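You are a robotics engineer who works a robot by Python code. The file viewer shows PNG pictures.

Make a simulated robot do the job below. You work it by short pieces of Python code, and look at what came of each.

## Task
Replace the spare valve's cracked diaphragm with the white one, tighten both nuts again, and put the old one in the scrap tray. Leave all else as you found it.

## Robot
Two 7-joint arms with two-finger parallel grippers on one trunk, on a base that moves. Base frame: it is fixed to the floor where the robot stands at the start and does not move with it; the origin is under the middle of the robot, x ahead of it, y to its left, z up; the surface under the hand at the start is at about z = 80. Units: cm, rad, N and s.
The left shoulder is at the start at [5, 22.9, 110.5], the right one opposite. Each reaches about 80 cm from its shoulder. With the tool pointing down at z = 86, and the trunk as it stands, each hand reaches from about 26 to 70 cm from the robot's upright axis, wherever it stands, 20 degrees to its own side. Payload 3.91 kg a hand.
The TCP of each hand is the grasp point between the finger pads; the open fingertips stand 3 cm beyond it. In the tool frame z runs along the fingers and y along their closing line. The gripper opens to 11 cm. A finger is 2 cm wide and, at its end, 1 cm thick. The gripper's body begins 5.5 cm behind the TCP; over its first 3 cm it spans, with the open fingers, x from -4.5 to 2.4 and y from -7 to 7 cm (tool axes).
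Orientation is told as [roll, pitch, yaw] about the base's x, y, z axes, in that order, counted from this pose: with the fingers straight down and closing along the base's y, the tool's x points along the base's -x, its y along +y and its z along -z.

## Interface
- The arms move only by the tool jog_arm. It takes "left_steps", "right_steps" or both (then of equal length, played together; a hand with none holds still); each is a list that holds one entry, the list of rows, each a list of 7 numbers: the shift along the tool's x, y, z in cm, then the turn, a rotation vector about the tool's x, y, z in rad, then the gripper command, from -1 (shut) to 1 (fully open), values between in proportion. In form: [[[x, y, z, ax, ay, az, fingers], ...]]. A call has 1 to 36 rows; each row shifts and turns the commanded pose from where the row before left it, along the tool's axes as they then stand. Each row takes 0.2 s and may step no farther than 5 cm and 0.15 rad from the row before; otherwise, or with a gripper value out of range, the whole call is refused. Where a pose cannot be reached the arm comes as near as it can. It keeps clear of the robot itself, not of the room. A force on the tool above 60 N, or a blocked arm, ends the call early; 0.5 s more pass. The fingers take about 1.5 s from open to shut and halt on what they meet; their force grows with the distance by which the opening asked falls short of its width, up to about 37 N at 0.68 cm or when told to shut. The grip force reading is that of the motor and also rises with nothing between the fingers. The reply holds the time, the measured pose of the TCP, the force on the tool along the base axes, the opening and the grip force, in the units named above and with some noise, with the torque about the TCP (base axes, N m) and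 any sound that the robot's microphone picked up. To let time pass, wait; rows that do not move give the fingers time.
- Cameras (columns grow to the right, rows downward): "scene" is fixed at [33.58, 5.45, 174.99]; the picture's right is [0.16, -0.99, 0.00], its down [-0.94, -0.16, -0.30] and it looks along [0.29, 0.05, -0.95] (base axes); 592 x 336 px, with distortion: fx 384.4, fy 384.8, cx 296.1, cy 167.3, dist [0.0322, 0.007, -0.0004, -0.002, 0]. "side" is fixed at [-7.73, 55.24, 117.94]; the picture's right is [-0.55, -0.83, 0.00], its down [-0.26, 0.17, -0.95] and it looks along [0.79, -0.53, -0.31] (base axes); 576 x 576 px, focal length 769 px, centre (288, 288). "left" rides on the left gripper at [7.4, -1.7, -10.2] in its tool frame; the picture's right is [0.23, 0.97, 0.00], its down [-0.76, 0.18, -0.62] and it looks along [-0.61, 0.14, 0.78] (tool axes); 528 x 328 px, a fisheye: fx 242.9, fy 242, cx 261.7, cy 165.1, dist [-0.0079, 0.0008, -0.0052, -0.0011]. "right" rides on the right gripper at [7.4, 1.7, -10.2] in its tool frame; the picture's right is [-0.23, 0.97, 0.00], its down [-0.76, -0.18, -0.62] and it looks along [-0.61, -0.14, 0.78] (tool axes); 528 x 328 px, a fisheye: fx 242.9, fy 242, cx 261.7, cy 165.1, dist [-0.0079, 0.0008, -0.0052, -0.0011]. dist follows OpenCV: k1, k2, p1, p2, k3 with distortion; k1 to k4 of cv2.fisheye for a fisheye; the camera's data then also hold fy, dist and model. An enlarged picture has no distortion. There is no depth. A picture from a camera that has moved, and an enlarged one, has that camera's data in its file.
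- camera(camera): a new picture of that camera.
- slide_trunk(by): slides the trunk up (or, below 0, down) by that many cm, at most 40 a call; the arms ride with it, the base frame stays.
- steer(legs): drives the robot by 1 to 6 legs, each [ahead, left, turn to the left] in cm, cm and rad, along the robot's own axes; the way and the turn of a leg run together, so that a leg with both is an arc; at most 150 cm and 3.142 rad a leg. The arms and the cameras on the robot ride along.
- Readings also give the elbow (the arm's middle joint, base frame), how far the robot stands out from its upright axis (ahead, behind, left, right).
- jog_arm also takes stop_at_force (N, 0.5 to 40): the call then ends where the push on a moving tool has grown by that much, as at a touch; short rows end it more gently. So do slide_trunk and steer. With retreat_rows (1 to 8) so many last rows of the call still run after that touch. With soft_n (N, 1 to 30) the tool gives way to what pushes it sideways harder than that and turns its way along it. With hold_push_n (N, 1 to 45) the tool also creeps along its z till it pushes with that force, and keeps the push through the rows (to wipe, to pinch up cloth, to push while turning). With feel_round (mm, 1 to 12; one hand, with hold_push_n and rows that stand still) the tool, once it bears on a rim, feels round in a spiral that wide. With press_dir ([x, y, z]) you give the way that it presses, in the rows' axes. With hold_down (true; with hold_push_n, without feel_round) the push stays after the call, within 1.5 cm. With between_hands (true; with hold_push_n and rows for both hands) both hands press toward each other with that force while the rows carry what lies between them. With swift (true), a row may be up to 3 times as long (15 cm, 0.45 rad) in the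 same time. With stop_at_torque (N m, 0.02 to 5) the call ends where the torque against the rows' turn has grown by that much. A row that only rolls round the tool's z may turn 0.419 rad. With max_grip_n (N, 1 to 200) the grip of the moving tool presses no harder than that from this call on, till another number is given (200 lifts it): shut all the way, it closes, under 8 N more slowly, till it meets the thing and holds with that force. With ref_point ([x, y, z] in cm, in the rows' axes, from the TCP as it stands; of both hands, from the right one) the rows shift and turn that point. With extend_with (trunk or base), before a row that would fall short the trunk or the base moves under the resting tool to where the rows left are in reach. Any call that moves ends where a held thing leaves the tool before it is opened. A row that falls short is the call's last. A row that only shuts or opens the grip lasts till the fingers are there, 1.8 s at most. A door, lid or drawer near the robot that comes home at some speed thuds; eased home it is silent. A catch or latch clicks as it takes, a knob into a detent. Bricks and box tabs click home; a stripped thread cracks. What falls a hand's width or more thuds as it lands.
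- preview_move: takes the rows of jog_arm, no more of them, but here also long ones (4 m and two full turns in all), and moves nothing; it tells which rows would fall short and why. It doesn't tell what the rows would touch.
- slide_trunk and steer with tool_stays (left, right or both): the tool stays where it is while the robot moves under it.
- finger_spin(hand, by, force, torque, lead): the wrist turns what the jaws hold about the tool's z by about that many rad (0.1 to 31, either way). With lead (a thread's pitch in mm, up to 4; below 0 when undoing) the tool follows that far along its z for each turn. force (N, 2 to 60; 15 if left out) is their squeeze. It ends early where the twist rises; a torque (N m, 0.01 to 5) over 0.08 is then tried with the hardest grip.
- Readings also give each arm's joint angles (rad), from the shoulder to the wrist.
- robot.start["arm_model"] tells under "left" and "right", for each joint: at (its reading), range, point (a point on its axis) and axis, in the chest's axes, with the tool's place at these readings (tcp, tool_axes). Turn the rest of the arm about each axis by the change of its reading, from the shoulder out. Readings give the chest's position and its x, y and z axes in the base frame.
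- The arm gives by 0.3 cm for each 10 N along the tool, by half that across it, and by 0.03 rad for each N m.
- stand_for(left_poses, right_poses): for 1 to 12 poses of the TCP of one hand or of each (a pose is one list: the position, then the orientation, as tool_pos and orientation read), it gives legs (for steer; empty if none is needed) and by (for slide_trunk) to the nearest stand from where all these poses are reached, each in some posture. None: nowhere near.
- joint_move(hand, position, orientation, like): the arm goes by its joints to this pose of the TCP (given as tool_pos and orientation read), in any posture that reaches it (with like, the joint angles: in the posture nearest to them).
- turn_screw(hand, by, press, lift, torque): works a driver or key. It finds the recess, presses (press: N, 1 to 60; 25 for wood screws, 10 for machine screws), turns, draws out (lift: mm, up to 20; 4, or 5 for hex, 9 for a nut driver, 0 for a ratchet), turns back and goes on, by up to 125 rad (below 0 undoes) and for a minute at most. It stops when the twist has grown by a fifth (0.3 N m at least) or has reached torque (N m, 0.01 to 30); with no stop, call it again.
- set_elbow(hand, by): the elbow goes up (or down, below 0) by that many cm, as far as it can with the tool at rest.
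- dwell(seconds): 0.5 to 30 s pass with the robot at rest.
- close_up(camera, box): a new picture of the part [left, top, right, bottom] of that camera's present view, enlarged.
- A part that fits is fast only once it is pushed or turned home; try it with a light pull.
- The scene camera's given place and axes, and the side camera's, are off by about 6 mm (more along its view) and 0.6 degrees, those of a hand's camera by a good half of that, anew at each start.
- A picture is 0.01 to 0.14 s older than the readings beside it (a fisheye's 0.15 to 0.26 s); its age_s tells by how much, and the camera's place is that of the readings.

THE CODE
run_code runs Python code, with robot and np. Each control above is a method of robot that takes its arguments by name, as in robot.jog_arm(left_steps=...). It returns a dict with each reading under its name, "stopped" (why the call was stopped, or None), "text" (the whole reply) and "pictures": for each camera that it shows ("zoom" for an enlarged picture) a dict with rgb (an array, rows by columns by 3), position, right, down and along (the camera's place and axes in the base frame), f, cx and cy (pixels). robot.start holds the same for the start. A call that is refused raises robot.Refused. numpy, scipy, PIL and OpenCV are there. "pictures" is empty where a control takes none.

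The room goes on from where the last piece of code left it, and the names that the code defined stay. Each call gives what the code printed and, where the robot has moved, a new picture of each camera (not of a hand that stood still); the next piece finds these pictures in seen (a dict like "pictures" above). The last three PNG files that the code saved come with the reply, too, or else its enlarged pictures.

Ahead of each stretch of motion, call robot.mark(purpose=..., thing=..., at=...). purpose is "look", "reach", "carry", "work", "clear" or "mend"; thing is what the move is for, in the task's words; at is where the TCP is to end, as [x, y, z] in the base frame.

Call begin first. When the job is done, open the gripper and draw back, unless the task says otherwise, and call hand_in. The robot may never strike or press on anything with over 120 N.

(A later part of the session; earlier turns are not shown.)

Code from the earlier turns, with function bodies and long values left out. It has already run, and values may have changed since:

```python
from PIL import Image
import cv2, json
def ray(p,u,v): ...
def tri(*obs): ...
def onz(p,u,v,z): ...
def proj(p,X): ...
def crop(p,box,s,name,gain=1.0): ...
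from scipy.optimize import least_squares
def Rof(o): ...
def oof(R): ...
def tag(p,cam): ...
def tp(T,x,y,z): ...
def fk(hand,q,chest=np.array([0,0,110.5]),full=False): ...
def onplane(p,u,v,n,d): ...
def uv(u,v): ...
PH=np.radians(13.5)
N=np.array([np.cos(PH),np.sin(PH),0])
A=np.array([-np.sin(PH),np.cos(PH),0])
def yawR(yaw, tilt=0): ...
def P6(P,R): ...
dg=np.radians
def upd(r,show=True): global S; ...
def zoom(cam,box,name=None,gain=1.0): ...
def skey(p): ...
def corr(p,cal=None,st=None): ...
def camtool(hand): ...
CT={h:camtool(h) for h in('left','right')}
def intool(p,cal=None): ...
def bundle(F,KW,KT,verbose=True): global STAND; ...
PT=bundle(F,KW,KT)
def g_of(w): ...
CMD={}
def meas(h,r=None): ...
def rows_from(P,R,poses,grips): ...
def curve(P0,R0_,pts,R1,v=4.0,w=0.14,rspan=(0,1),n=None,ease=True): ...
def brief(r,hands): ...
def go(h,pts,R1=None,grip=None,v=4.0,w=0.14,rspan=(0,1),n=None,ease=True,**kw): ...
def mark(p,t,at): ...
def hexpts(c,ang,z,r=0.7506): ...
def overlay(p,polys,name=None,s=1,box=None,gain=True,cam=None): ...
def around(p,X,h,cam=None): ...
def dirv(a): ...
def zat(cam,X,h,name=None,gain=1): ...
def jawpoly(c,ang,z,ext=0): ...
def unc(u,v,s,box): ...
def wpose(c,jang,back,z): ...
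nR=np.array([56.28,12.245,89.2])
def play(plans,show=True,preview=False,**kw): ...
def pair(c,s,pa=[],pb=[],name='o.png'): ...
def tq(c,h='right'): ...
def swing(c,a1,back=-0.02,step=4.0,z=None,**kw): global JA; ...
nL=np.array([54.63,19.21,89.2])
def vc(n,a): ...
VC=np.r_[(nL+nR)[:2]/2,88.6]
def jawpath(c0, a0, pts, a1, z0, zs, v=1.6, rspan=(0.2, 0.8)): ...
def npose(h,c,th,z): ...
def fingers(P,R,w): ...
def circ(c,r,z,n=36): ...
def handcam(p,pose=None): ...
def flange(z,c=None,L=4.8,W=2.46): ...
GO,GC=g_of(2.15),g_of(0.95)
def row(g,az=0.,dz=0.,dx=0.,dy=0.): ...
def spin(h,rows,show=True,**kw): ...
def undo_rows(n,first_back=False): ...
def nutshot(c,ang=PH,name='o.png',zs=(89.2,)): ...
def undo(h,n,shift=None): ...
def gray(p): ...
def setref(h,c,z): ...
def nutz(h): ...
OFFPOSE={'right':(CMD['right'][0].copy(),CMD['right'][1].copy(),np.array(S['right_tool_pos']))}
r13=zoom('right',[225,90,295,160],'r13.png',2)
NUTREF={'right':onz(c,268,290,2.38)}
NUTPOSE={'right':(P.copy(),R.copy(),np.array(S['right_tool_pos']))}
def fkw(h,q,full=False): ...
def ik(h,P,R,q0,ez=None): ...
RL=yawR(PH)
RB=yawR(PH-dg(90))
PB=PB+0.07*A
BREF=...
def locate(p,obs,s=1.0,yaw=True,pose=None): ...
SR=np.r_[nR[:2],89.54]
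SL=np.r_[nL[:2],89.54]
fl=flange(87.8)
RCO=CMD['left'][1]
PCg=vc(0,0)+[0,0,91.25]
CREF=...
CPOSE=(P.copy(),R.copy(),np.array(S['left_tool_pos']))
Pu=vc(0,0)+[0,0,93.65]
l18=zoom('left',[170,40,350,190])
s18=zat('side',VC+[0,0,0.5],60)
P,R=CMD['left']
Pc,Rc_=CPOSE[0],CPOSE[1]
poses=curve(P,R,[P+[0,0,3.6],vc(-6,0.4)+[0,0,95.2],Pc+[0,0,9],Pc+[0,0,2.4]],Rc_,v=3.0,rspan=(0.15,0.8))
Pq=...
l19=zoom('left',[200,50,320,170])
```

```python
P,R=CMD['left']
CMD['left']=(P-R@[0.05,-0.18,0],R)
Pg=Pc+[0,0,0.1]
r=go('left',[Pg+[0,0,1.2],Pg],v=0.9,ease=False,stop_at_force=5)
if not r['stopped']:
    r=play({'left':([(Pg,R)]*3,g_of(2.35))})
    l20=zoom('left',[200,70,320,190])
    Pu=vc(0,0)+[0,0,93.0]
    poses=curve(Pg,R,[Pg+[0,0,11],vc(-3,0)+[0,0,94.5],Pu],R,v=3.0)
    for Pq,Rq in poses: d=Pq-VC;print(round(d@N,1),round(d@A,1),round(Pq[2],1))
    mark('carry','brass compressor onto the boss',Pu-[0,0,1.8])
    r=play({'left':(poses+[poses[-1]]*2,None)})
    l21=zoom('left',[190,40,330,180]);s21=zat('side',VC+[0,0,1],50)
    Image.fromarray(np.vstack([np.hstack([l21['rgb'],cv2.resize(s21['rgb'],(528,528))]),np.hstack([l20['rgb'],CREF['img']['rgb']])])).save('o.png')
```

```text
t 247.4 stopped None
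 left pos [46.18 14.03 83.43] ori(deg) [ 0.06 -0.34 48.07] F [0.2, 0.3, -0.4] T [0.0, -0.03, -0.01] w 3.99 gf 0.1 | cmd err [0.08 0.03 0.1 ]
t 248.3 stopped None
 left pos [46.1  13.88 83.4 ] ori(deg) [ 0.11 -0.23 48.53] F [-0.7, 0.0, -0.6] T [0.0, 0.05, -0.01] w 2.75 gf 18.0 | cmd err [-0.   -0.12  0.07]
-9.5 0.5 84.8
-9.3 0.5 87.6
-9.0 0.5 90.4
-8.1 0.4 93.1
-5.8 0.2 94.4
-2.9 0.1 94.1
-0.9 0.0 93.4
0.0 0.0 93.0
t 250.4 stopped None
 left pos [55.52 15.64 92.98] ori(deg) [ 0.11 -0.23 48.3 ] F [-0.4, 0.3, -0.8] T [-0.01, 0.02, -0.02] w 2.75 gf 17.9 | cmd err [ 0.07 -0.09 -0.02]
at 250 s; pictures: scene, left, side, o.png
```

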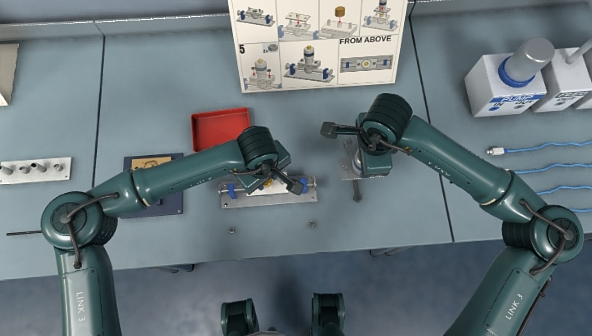

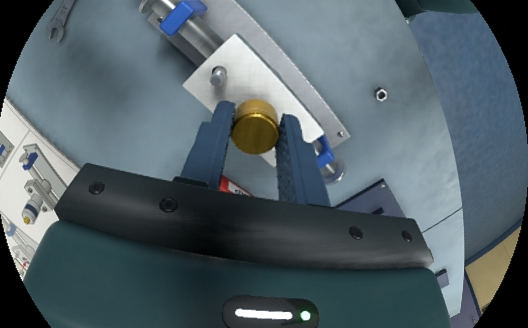

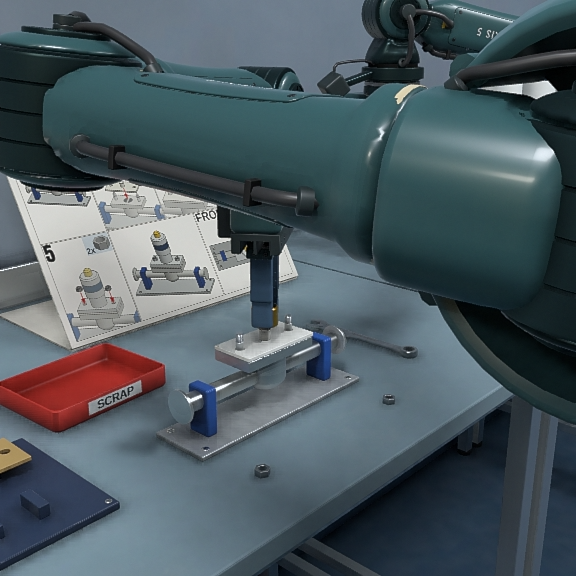

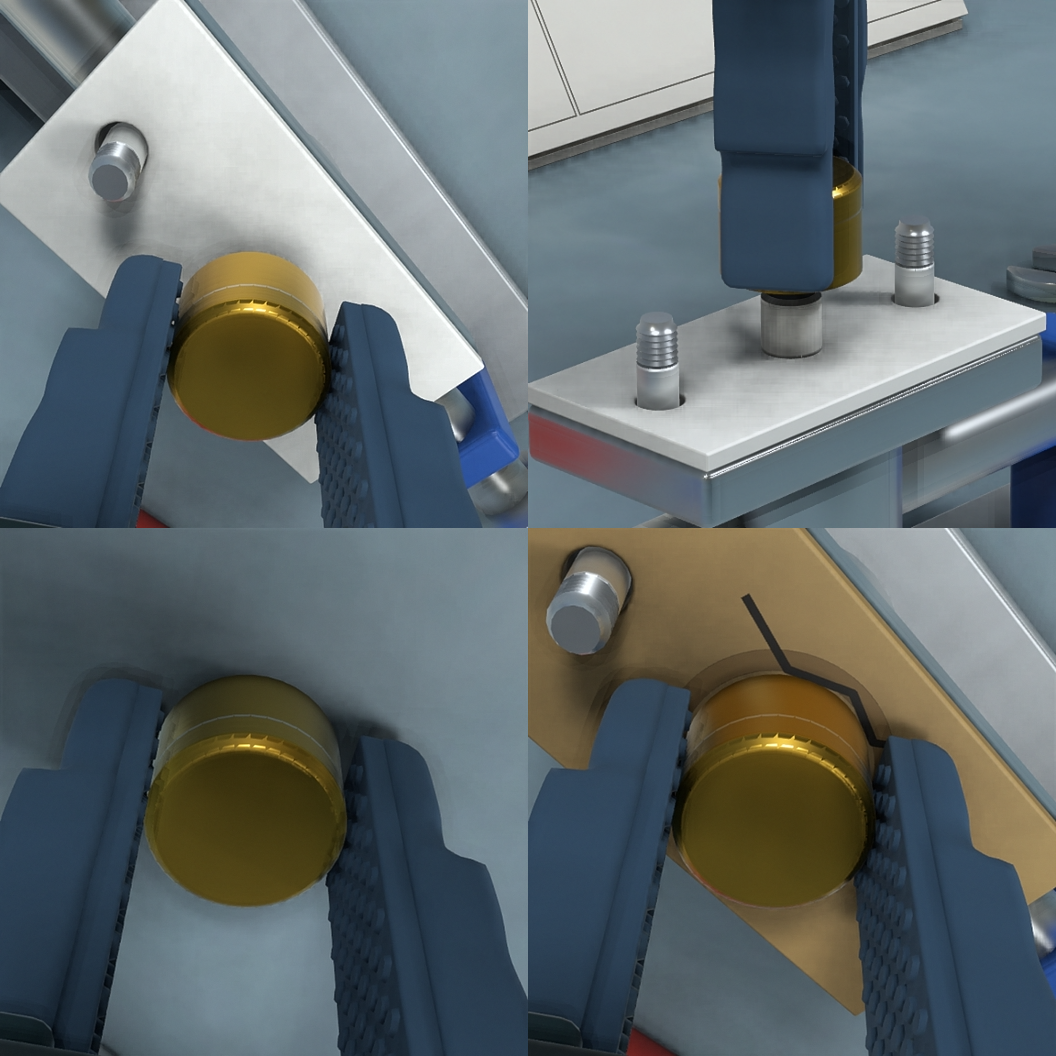

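```python
print('now');Pv,Rv=locate(l21,[(SR,111,181),(fl[3],-1,201),(fl[0],316,483),(fl[1],484,364),(np.r_[nR[:2],87.8],121,148)][0:1]+[(fl[0],316,483),(fl[1],484,364),(np.r_[nR[:2],87.8],121,148)])
print(Pv-VC)
print('ref');Pr,Rr=locate(CREF['img'],[(SR,46,101),(fl[0],329,487),(np.r_[nR[:2],87.8],69,52)],pose=(PCg,RCO))
print(Pr-VC)
print('tool-frame difference',Rv.T@(Pv-Pr))
```

```text
now
offset [-0.02 -0.05  0.01] rot [ 0.01  0.07 -0.2 ] res [-2.39 -0.4  -1.59 -1.51  1.56  0.58  2.52  1.08]
[-0.02 -0.05  4.41]
ref
offset [ 0.03  0.06 -0.1 ] rot [ 0.03 -0.01 -0.13] res [-0.11 -0.72 -0.08  0.16  0.19  0.69]
[0.03 0.06 2.55]
tool-frame difference [ 0.11 -0.04 -1.86]
at 250 s; pictures: none, as the robot has not moved
```

```python
P,R=CMD['left'];Pq=np.r_[(P+R@[-0.02,0.03,0])[:2],0]
r=play({'left':([(Pq+[0,0,z],R) for z in(92.7,92.35,92.0,91.65,91.4,91.25,91.1,90.95,90.8)],None)},stop_at_force=4)
s21=zat('side',VC+[0,0,1],50,'o.png')
```

```text
t 252.7 stopped stopped in row 9 (left hand): the force on the tool changed by as much as was asked; the commanded pose now lies on the row's line, as far along as the tool got
 left pos [55.44 15.6  91.38] ori(deg) [ 0.11 -0.29 48.3 ] F [0.7, -1.0, 1.5] T [-0.02, 0.02, 0.0] w 2.75 gf 17.9 | cmd err [-0.01 -0.16 -0.01]
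at 253 s; pictures: scene, left, side, o.png
```

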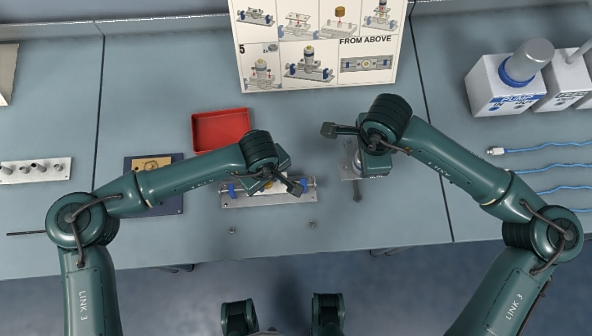

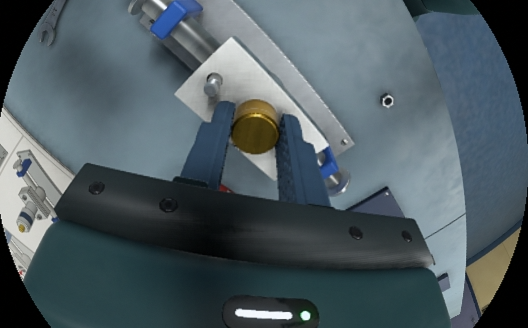

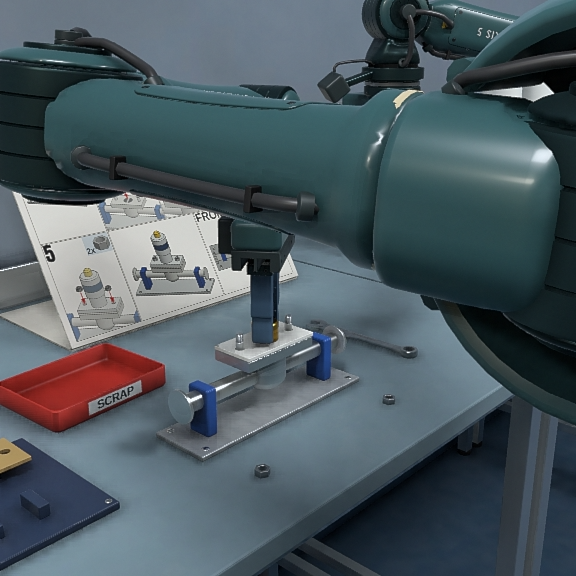

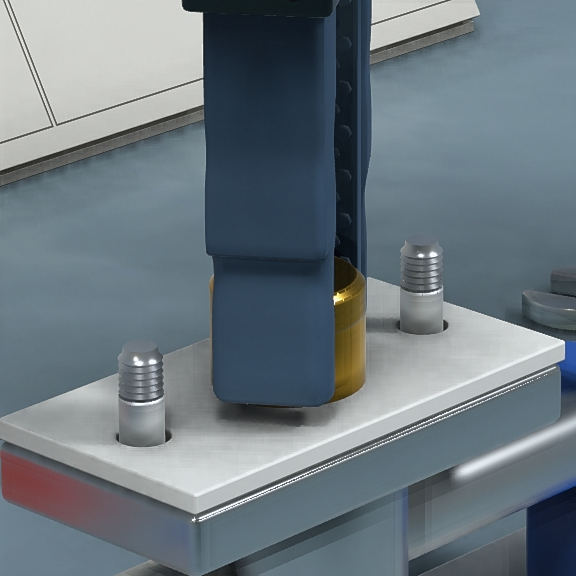

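```python
P,R=CMD['left']
mark('clear','brass compressor',P+[0,0,3])
play({'left':([(P,R)],g_of(3.9))})
PLW=vc(-7,18)+[0,0,99];RLn=NUTPOSE['left'][1]
pl=curve(P,R,[P+[0,0,4.5],vc(-2,6)+[0,0,97.5],PLW],RLn,v=3.2,rspan=(0.2,1))
Ph=PB+[0,0,2.6]
pr=[CMD['right']]*4+curve(*CMD['right'],[vc(0,-8)+[0,0,100],vc(0,-1)+[0,0,99],Ph],RB,v=2.8)
for (Pq,Rq),(Pl,Rl) in zip(pr,pl+[pl[-1]]*9):
    d=Pq-VC;dl=Pl-VC;print(round(d@N,1),round(d@A,1),round(Pq[2],1),' left',round(dl@N,1),round(dl@A,1),round(Pl[2],1),'cam gap %.1f'%np.linalg.norm(Pq+Rq@CT['right']['position']-Pl-Rl@CT['left']['position']))
mark('carry','bonnet onto the valve',PB)
r=play({'left':(pl,[g_of(3.9)]*3+[g_of(2.6)]*(len(pl)-3)),'right':(pr+[pr[-1]]*2,None)})
r20=zoom('right',[200,10,310,120]);s22=zat('side',VC+[0,0,1],65)
Image.fromarray(np.vstack([np.hstack([r20['rgb'],cv2.resize(s22['rgb'],(528,528))]),np.hstack([BREF['img']['rgb'],cv2.resize(BREF['side']['rgb'],(528,528))])])).save('o.png')
```

```text
t 253.2 stopped None
 left pos [55.46 15.62 91.36] ori(deg) [-0.34  0.06 48.3 ] F [0.3, -0.2, 0.1] T [0.05, 0.04, 0.01] w 3.92 gf 0.0 | cmd err [ 0.01 -0.14 -0.03]
0.0 -21.0 101.0  left -0.0 0.1 92.9 cam gap 13.4
0.0 -21.0 101.0  left -0.4 1.3 95.6 cam gap 12.9
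0.0 -21.0 101.0  left -1.3 3.8 96.9 cam gap 14.4
0.0 -21.0 101.0  left -2.3 6.6 97.4 cam gap 16.6
0.0 -19.7 100.9  left -3.5 9.4 97.8 cam gap 17.9
-0.0 -17.2 100.7  left -4.6 12.2 98.2 cam gap 18.1
0.0 -14.7 100.5  left -5.7 14.9 98.6 cam gap 18.4
0.0 -12.1 100.3  left -6.6 17.0 98.9 cam gap 18.1
0.0 -9.6 100.1  left -7.0 18.0 99.0 cam gap 17.0
-0.0 -7.1 99.8  left -7.0 18.0 99.0 cam gap 15.1
0.0 -4.6 99.5  left -7.0 18.0 99.0 cam gap 13.5
0.0 -2.1 98.9  left -7.0 18.0 99.0 cam gap 12.2
-0.0 -0.5 97.9  left -7.0 18.0 99.0 cam gap 11.6
0.0 0.1 97.2  left -7.0 18.0 99.0 cam gap 11.5
t 256.5 stopped None
 left pos [44.42 31.41 98.88] ori(deg) [-0.23  0.   73.74] F [0.7, -1.0, 0.4] T [-0.01, -0.02, -0.02] w 2.63 gf 0.1 | cmd err [-0.03 -0.19 -0.12]
 right pos [55.6  15.74 97.42] ori(deg) [  0.     0.   -76.72] F [0.6, 0.1, -4.7] T [0.02, -0.01, 0.0] w 4.54 gf 37.2 | cmd err [ 0.16 -0.06  0.22]
at 257 s; pictures: scene, right, left, side, o.png
```

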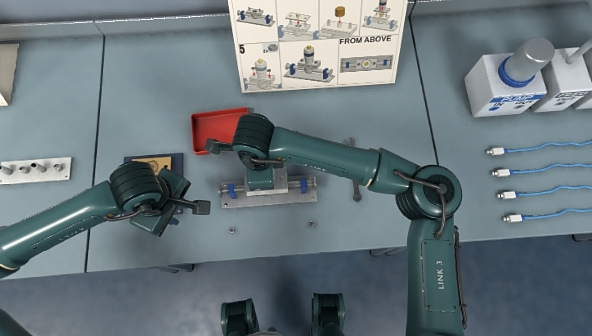

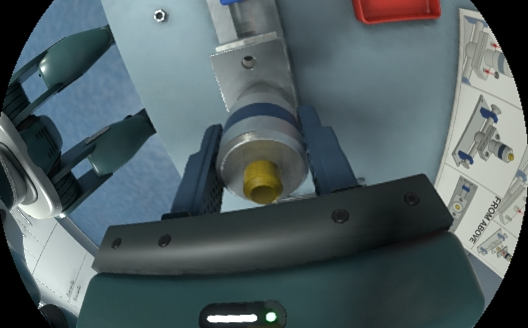

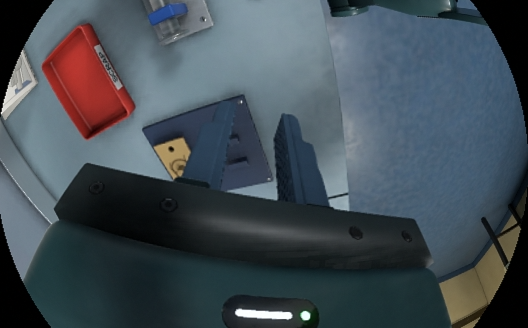

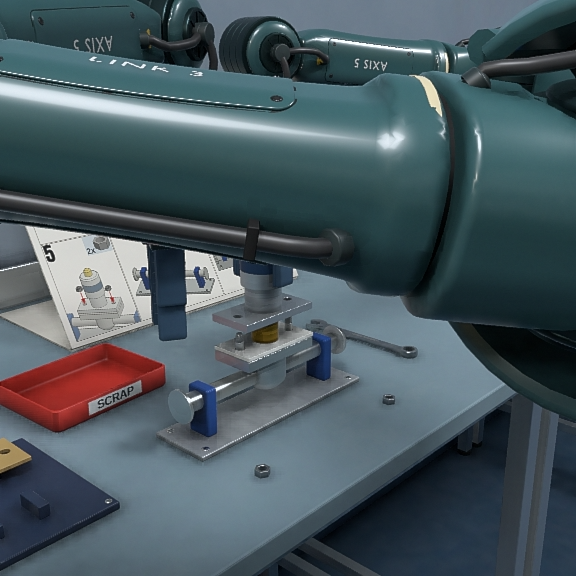

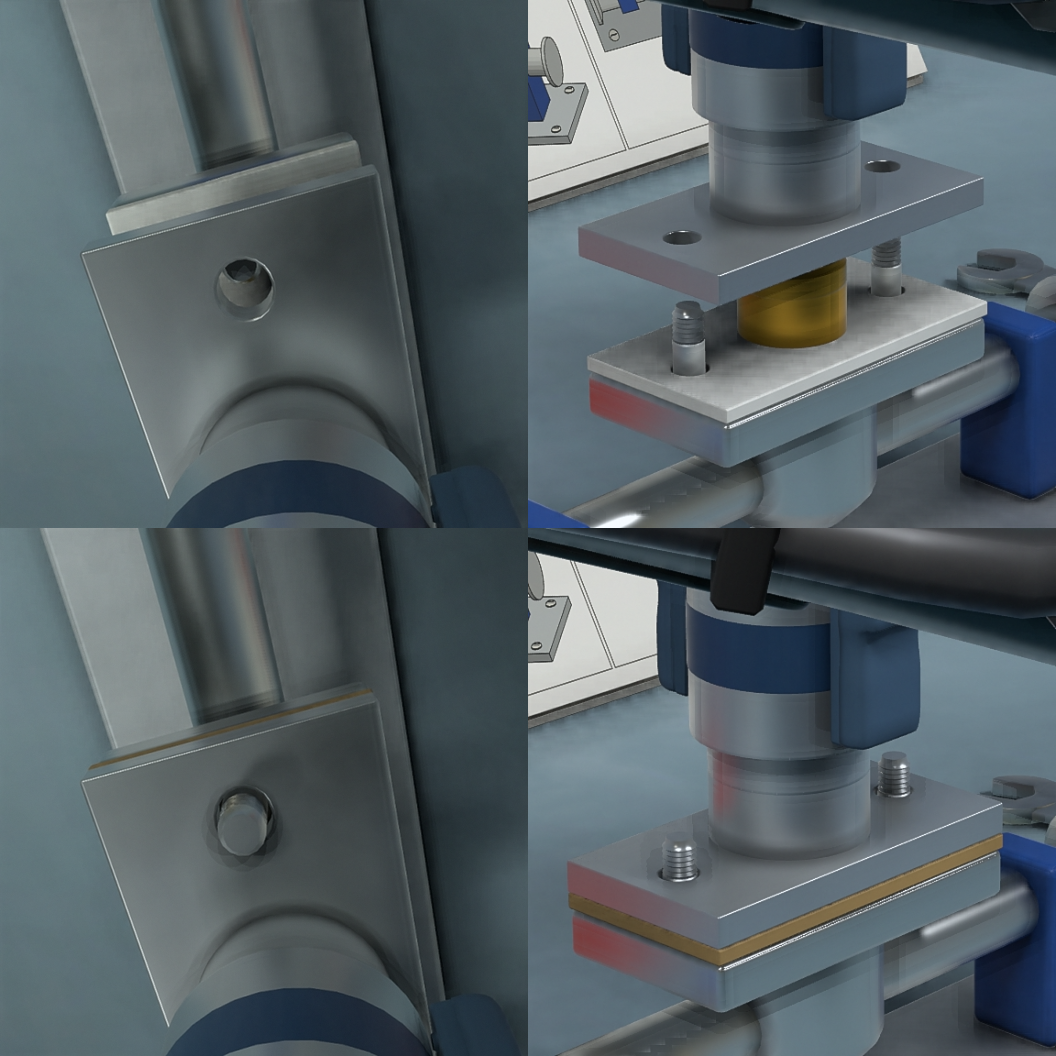

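```python
cs=corr(s22);k=528/576
hl=unc(681.5-528,237.5,k,(0,0));hr=unc(882-528,166.5,k,(0,0));cn=unc(719-528,275,k,(0,0))
# bonnet in tool frame from the reference picture
Pb0=PB.copy()
cr=handcam(BREF['img'],(Pb0,RB));hole0=onz(cr,243.5,287,88.6);stud0=onz(cr,242,833-528,89.54)
print('ref: hole',hole0-SL,'stud',stud0-SL)
cor0=[onz(cr,89,769-528,87.8),onz(cr,372,690-528,87.8)]
cw=handcam(r20)
def f(x):
    c=handcam(r20,(CMD['right'][0]+x,RB));d=CMD['right'][0]+x-Pb0
    res=[proj(c,cor0[0])-[107,218],proj(c,cor0[1])-[357,143]]
    res+=[proj(cs,np.r_[nL[:2],88.6]+d)-hl,proj(cs,np.r_[nR[:2],88.6]+d)-hr]
    return np.concatenate(res)
o=least_squares(f,np.zeros(3));print(o.x,o.fun,'in valve axes',o.x@N,o.x@A)
print(proj(cs,SL),unc(688-528,305,k,(0,0)))
print(proj(handcam(r20,(CMD['right'][0]+o.x,RB)),stud0))
overlay(r20,[circ(stud0,0.28,89.54),[cor0[0]],[cor0[1]]],'o.png',s=3,box=(80,110,400,340),cam=handcam(r20,(CMD['right'][0]+o.x,RB)))
```

```text
ref: hole [-0.05  0.06 -0.94] stud [-0.04  0.03  0.  ]
[0.1  0.09 0.05] [ 1.06 -2.77 -1.    2.17  0.32 -0.39 -0.64  1.01] in valve axes 0.1197016057491301 0.05997258210419527
[174.78 330.45] (174.5909090909091, 332.7727272727273)
[242.48 269.42]
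at 257 s; pictures: o.png
```

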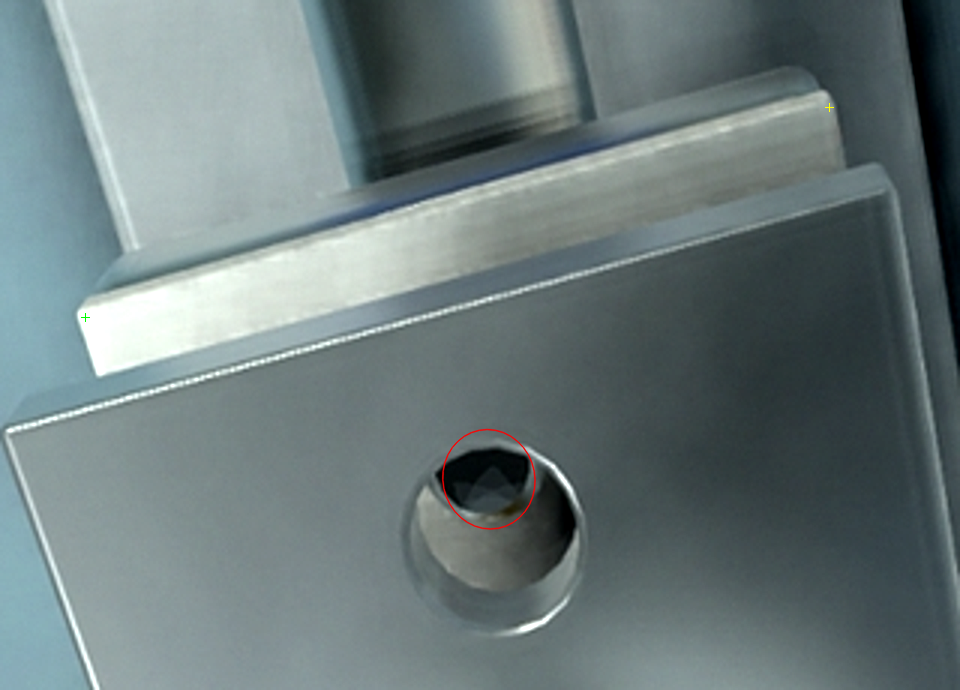

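```python
P,R=CMD['right'];Pq=np.r_[P[:2]+[-0.10,-0.07],0]
r=play({'right':([(Pq+[0,0,z],R) for z in(96.95,96.6,96.2,95.8,95.4,95.0,94.75,94.6,94.45,94.3,94.15,94.0)],None)},stop_at_force=8)
r20=zoom('right',[200,10,310,120]);s22=zat('side',VC+[0,0,1],60)
Image.fromarray(np.hstack([r20['rgb'],cv2.resize(s22['rgb'],(528,528))])).save('o.png')
```

```text
t 258.6 stopped stopped in row 8 (right hand): the force on the tool changed by as much as was asked; the commanded pose now lies on the row's line, as far along as the tool got
 right pos [55.5  15.92 95.52] ori(deg) [  0.     0.   -76.72] F [0.2, -0.1, -2.6] T [0.01, 0.01, 0.0] w 4.54 gf 36.8 | cmd err [0.16 0.19 0.12]
at 259 s; pictures: scene, right, side, o.png
```

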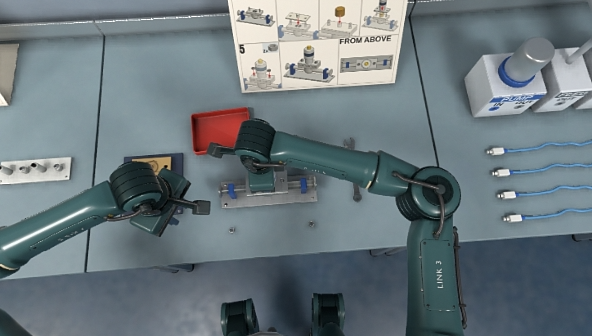

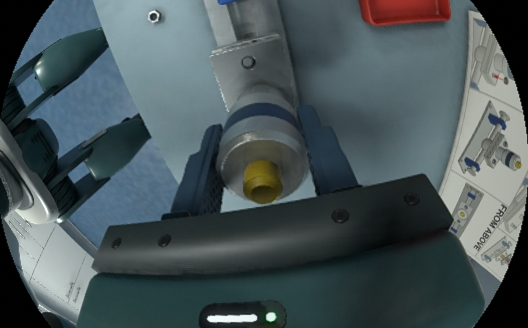

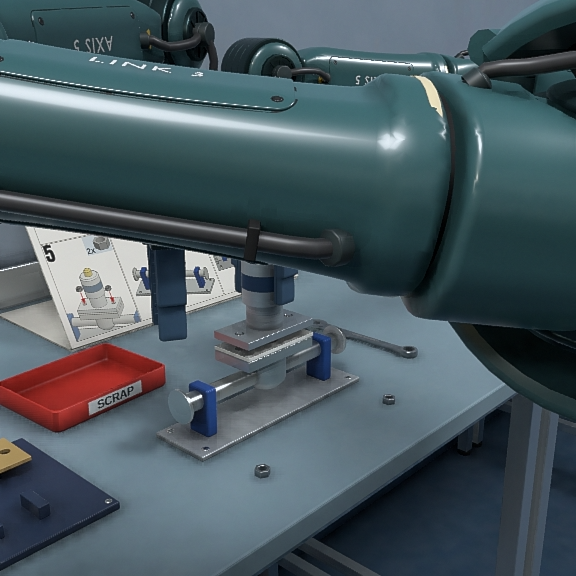

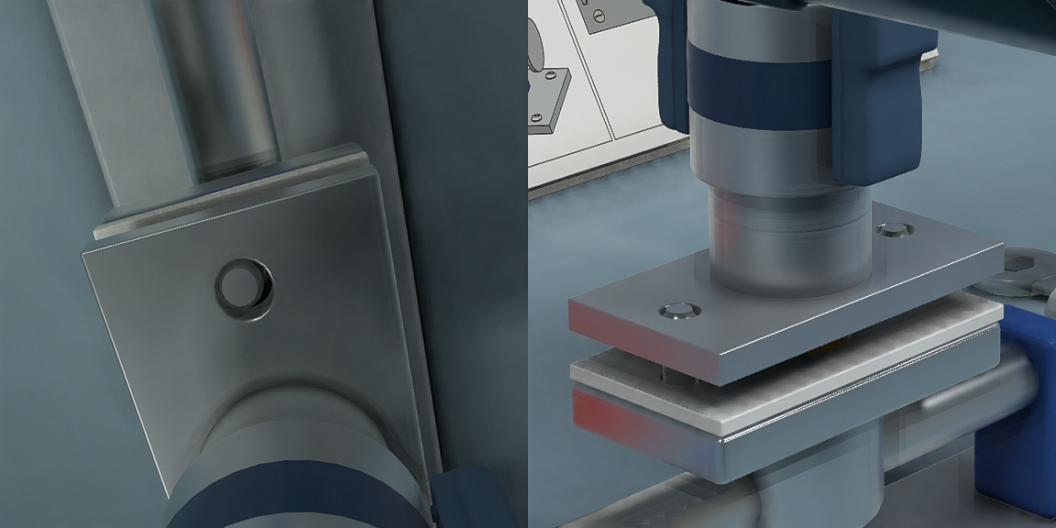

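```python
r21=zoom('right',[232,45,266,79])
s23=zat('side',SL,14);s24=zat('side',SR,14);s25=zat('side',VC+[0,0,-0.5],30)
ims=[overlay(p,[],s=528/p['rgb'].shape[0]) for p in(r21,s25,s23,s24)]
Image.fromarray(np.vstack([np.hstack([i[:527,:527] for i in ims[:2]]),np.hstack([i[:527,:527] for i in ims[2:]])])).save('o.png')
print(r21['f'],s23['f'])
```

```text
1969.7 12310.0
at 259 s; pictures: o.png
```

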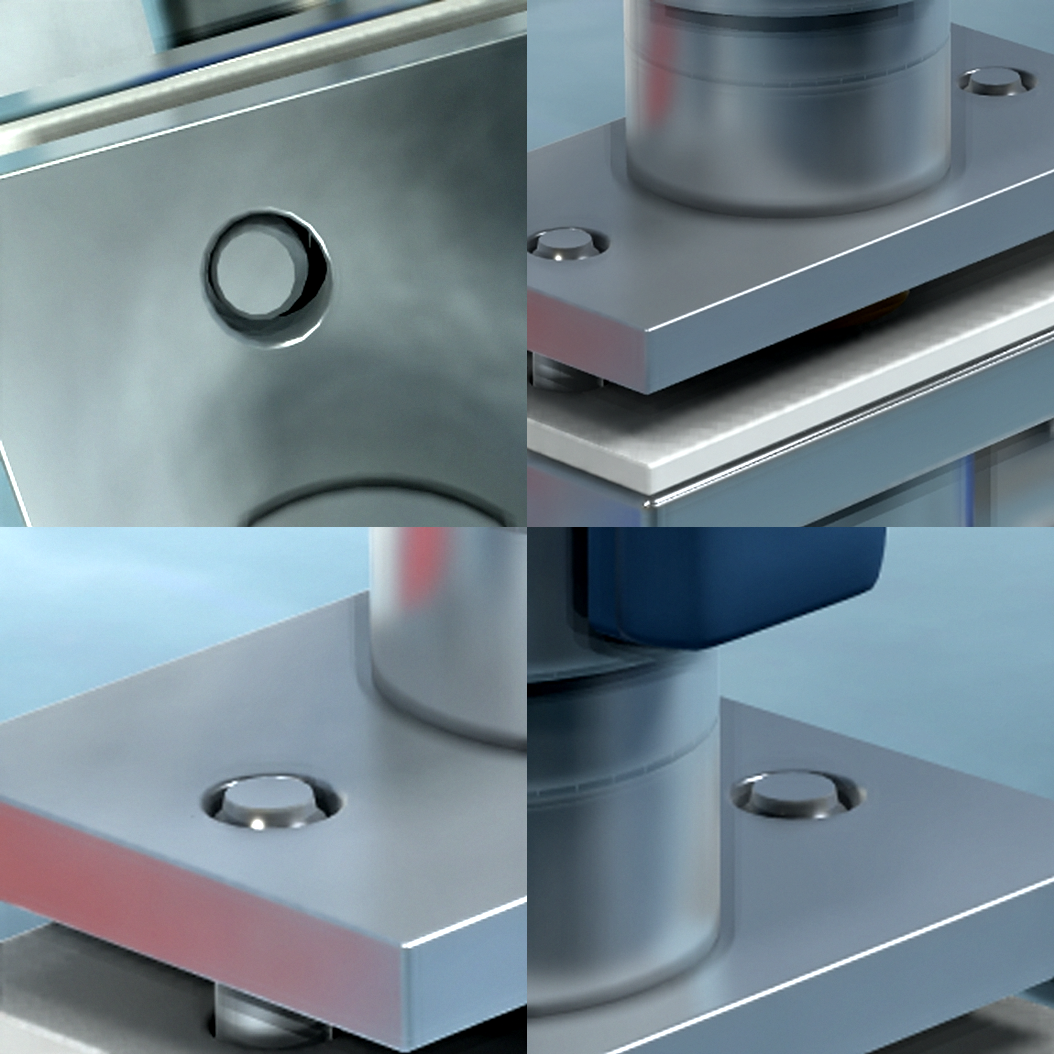

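```python
P,R=CMD['right'];Pq=np.r_[(P+0.115*A-0.055*N)[:2],0];z0=P[2]
mark('work','seat the bonnet on the studs',PB)
r=play({'right':([(Pq+[0,0,z0+d],R) for d in(0.05,0.05,-0.25,-0.55,-0.75,-0.9,-1.05,-1.2,-1.35)],None)},stop_at_force=9)
r21=zoom('right',[200,10,310,120]);s22=zat('side',VC+[0,0,1],60)
Image.fromarray(np.hstack([r21['rgb'],cv2.resize(s22['rgb'],(528,528))])).save('o.png')
```

```text
t 261.1 stopped stopped in row 9 (right hand): the force on the tool changed by as much as was asked; the commanded pose now lies on the row's line, as far along as the tool got
 right pos [55.51 15.73 94.71] ori(deg) [  0.     0.   -76.72] F [0.1, 0.2, -2.0] T [0.02, 0.05, -0.03] w 4.54 gf 37.4 | cmd err [ 0.25 -0.09  0.06]
at 261 s; pictures: scene, right, side, o.png
```

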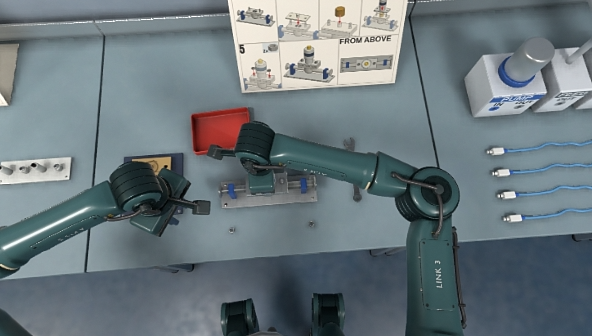

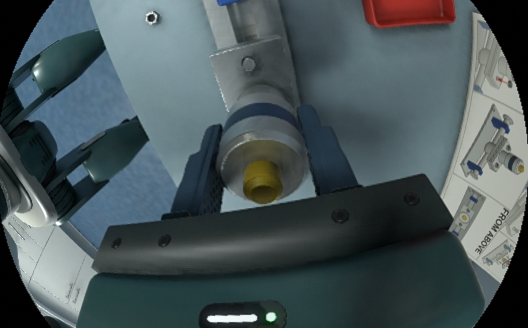

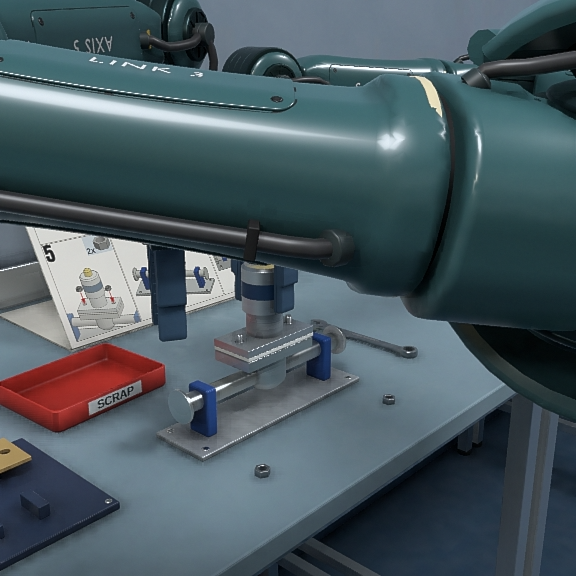

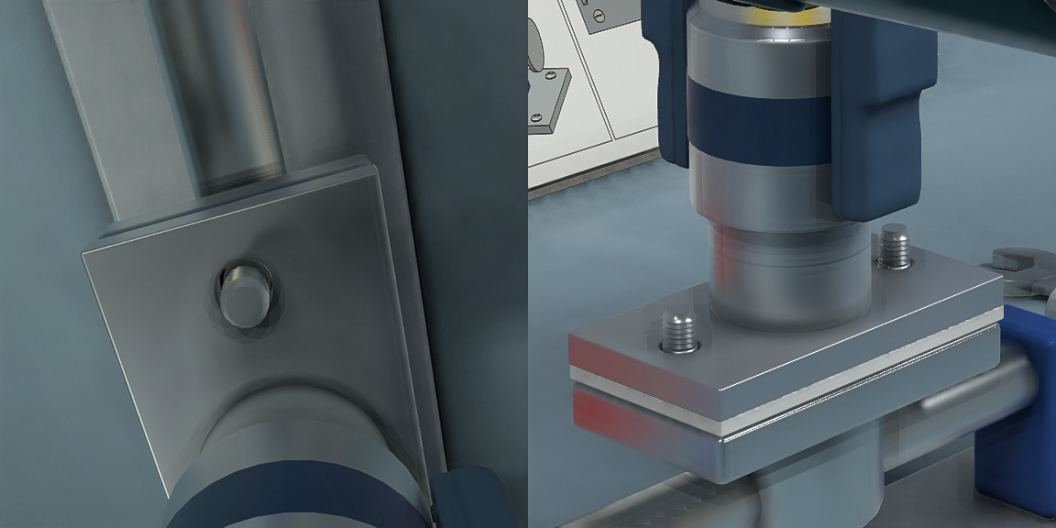

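```python
h='right'
P,R=CMD[h]
mark('clear','valve bonnet',P-5*A)
play({h:([(P,R)],g_of(6.4))})
CMD[h]=(np.r_[PB[:2],94.65],RB);P,R=CMD[h]
Pn,Rn=NUTPOSE[h][0],NUTPOSE[h][1]
poses=curve(P,R,[vc(0,-7.5)+[0,0,94.8],vc(-7,-10.2)+[0,0,94],Pn+[0,0,8],Pn+[0,0,1.6]],Rn,v=3.0,rspan=(0.25,0.8))
for Pq,Rq in poses:
    d=Pq-VC;cq=Pq+Rq@[7.4,1.7,-7.3]-VC;print(round(d@N,1),round(d@A,1),round(Pq[2],1),' cam',round(cq@N,1),round(cq@A,1),round(cq[2]+88.6,1))
mark('reach','right nut',Pn)
r=play({h:(poses+[poses[-1]]*2,[g_of(6.4)]*4+[g_of(2.6)]*(len(poses)-2))})
r22=zoom('right',[225,80,295,150])
nw=NUTPOSE[h][0]+Rn@NUTREF[h]
overlay(r22,[hexpts(nw,PH+dg(120),nw[2])],'o.png',s=1.3,cam=handcam(r22))
```

```text
t 261.9 stopped None
 right pos [55.52 15.73 94.72] ori(deg) [  0.     0.   -76.72] F [-0.1, -0.2, 0.7] T [0.0, 0.03, -0.02] w 6.36 gf 0.0 | cmd err [ 0.26 -0.09  0.07]
-0.0 -1.3 94.7  cam 1.7 6.1 102.0
-0.3 -4.0 94.7  cam 1.4 3.4 102.0
-1.1 -6.6 94.6  cam 0.3 0.9 101.9
-2.9 -8.6 94.5  cam -2.3 -1.0 101.8
-5.4 -9.6 94.1  cam -5.6 -2.0 101.4
-7.6 -10.3 92.8  cam -8.7 -2.8 100.1
-8.5 -10.4 90.3  cam -10.4 -3.0 97.6
-8.7 -10.4 87.6  cam -10.9 -3.2 94.9
-8.7 -10.4 85.5  cam -11.0 -3.2 92.8
-8.8 -10.4 84.6  cam -11.0 -3.2 91.9
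t 264.4 stopped None
 right pos [49.28  3.67 84.54] ori(deg) [  0.    -0.06 -46.64] F [0.6, 0.0, -0.3] T [0.01, -0.01, 0.02] w 2.58 gf 0.0 | cmd err [-0.1   0.13 -0.06]
at 264 s; pictures: scene, right, side, o.png
```

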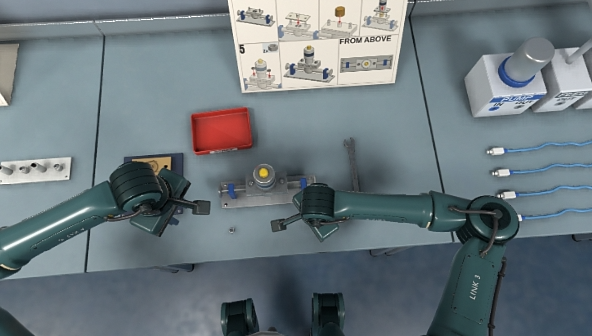

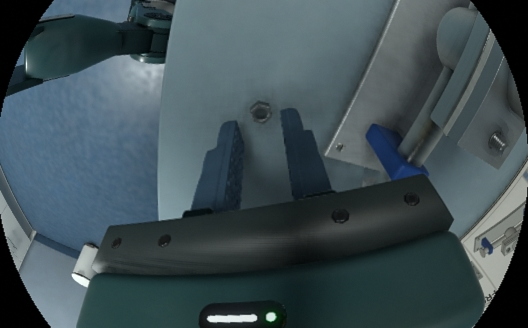

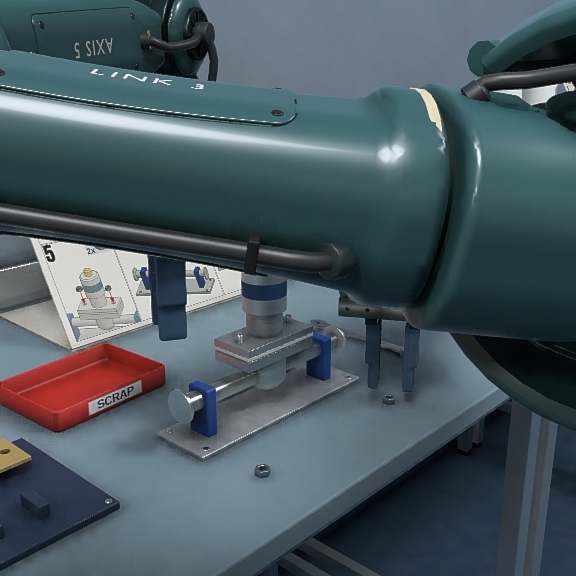

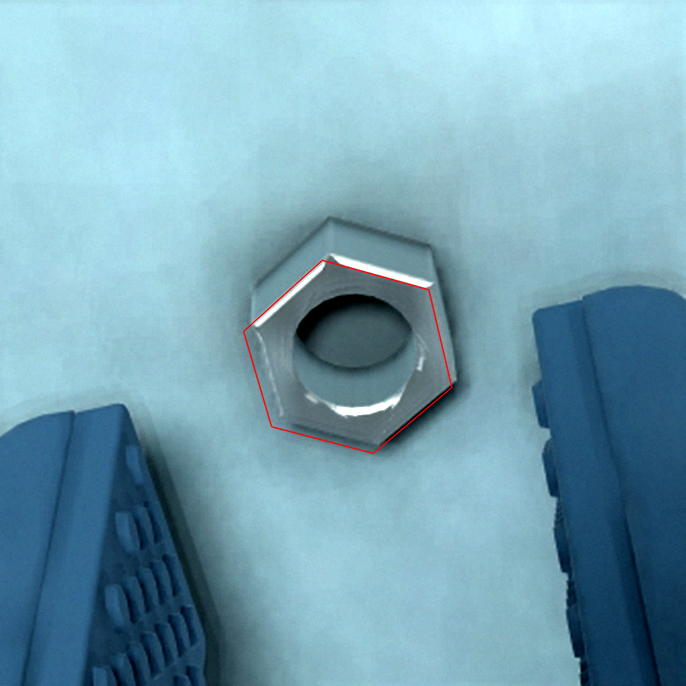

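```python
Pg=Pn+Rn@[0.0,0.04,0]+[0,0,0.08]
r=go(h,[Pg],v=0.6,ease=False,stop_at_force=3)
P,R=CMD[h]
r=play({h:([(P,R)]*3,GC)})
r23=zoom('right',[225,90,295,160])
print('shift in hand',cv2.phaseCorrelate(gray(r13)[150:400,175:345],gray(r23)[150:400,175:345]))
Image.fromarray(np.hstack([overlay(r23,[]),overlay(r13,[])])).save('o.png')
```

```text
t 265.5 stopped None
 right pos [49.34  3.66 83.09] ori(deg) [ -0.11  -0.06 -46.64] F [-0.8, -0.5, -0.5] T [0.01, 0.0, -0.02] w 2.58 gf 0.0 | cmd err [-0.07  0.09  0.01]
t 266.8 stopped None
 right pos [49.34  3.66 83.08] ori(deg) [ -0.11  -0.06 -46.64] F [-0.5, -0.2, 0.2] T [0.05, 0.0, -0.04] w 1.24 gf 12.3 | cmd err [-0.07  0.09  0.  ]
shift in hand ((-0.32140267206821704, -0.7974054648651361), 1.0544928107367622)
at 267 s; pictures: scene, right, side, o.png
```

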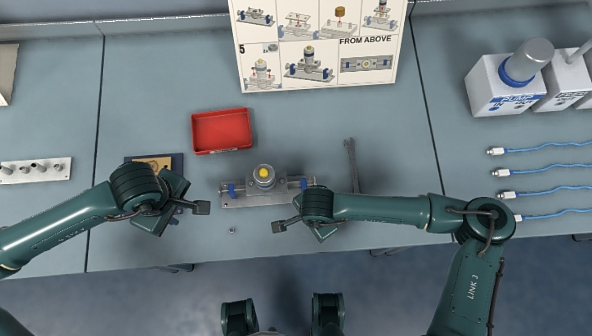

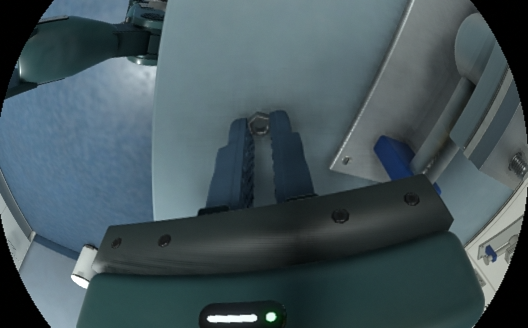

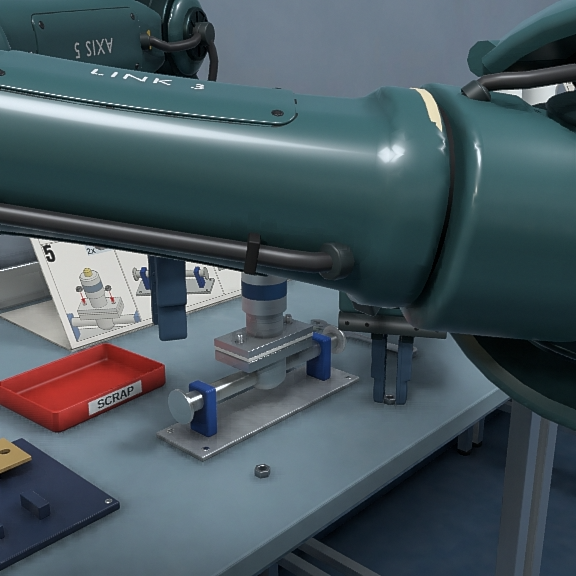

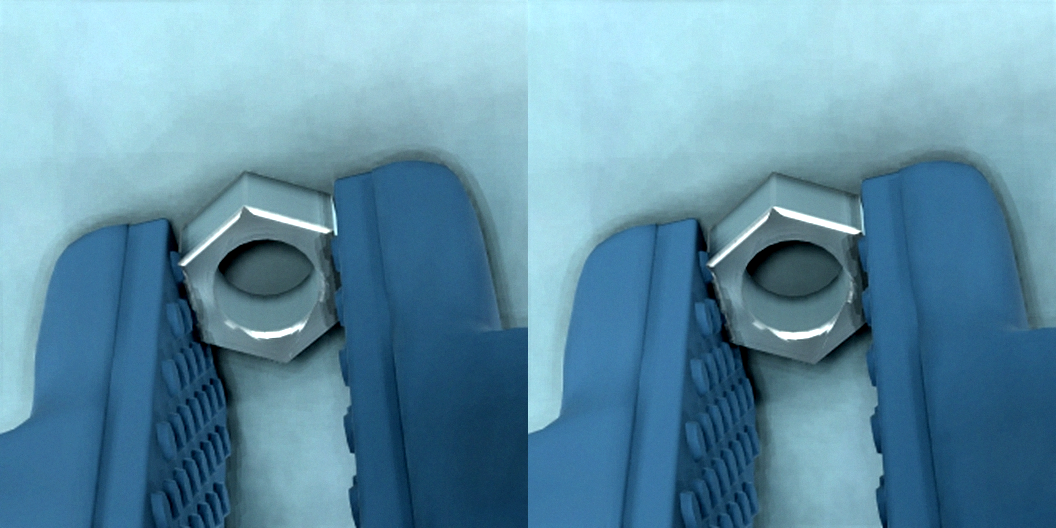

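```python
P,R=CMD[h];Po,Ro=OFFPOSE[h][0],OFFPOSE[h][1]
Pu=Po+[0,0,0.45]
poses=curve(P,R,[P+[0,0,9],vc(-4,-9)+[0,0,94],Pu-2*A+[0,0,0.4],Pu],Ro,v=3.0)
mark('carry','right nut onto its stud',Po-[0,0,0.2])
r=play({h:(poses+[poses[-1]]*2,None)})
r24=zoom('right',[190,0,380,190]);s26=zat('side',nR+[0,0,0.6],20)
nw=CMD[h][0]+CMD[h][1]@NUTREF[h];print(nw-nR)
a=overlay(r24,[circ(VC,2.0,95.9),circ(VC,0.62,97.38),circ(nL,0.28,89.54),flange(88.6),[PT['bNR']]],s=1.4,cam=handcam(r24))
b=overlay(s26,[hexpts(nR,PH,nw[2])],s=1.4*528/576)
n=min(len(a),len(b));Image.fromarray(np.hstack([a[:n],b[:n]])).save('o.png')
```

```text
t 269.2 stopped None
 right pos [56.54 11.92 93.03] ori(deg) [ -0.11  -0.06 -46.64] F [0.7, -0.1, -0.4] T [-0.01, 0.01, 0.03] w 1.25 gf 18.3 | cmd err [-0.04  0.03  0.11]
[ 0.01 -0.02  1.34]
at 269 s; pictures: scene, right, side, o.png
```

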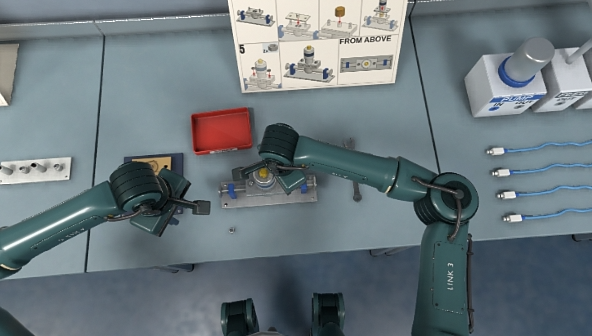

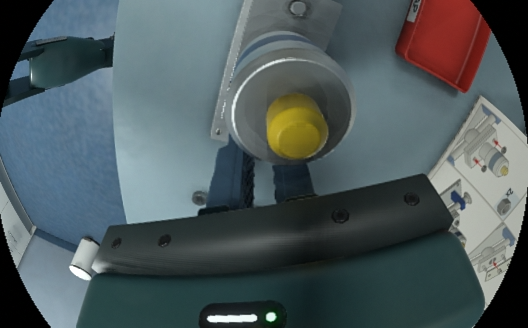

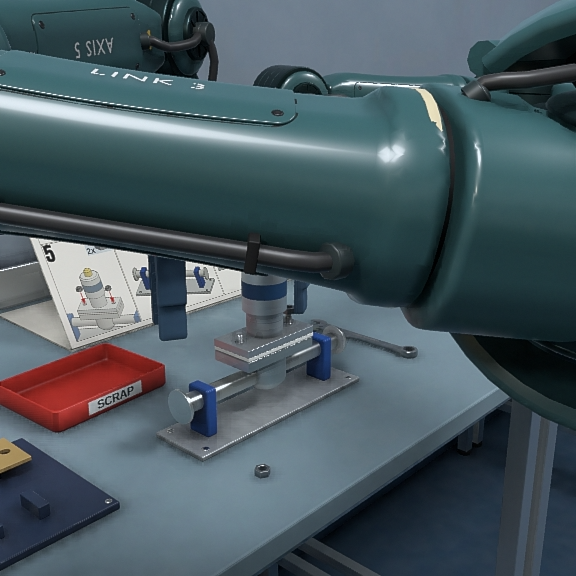

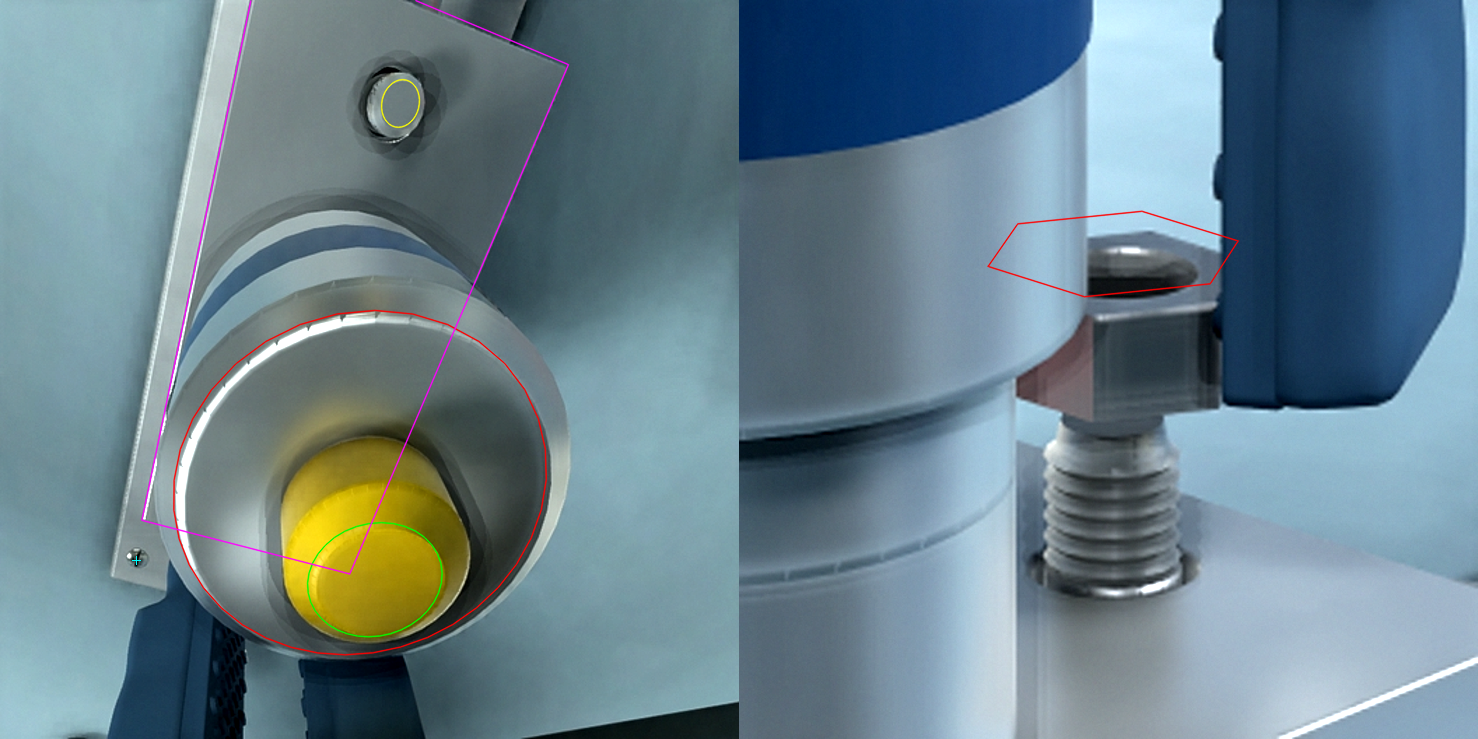

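```python
P,R=CMD[h];Pq=np.r_[P[:2]+[0.025,0.04],0]
r=play({h:([(Pq+[0,0,z],R) for z in(92.75,92.6,92.45,92.35,92.25,92.15,92.05,91.95,91.85)],None)},stop_at_force=4)
_=nutshot(nR,zs=(89.24,89.24+0.5))
print(nutz(h))
```

```text
t 271.3 stopped stopped in row 8 (right hand): the force on the tool changed by as much as was asked; the commanded pose now lies on the row's line, as far along as the tool got
 right pos [56.59 12.02 92.31] ori(deg) [  0.    -0.06 -46.64] F [0.4, 0.2, 0.1] T [-0.01, -0.06, -0.01] w 1.25 gf 17.8 | cmd err [-0.01  0.09  0.06]
(np.float64(89.74187475034478), 0, 0.9706133008003235)
at 271 s; pictures: scene, right, side, o.png
```

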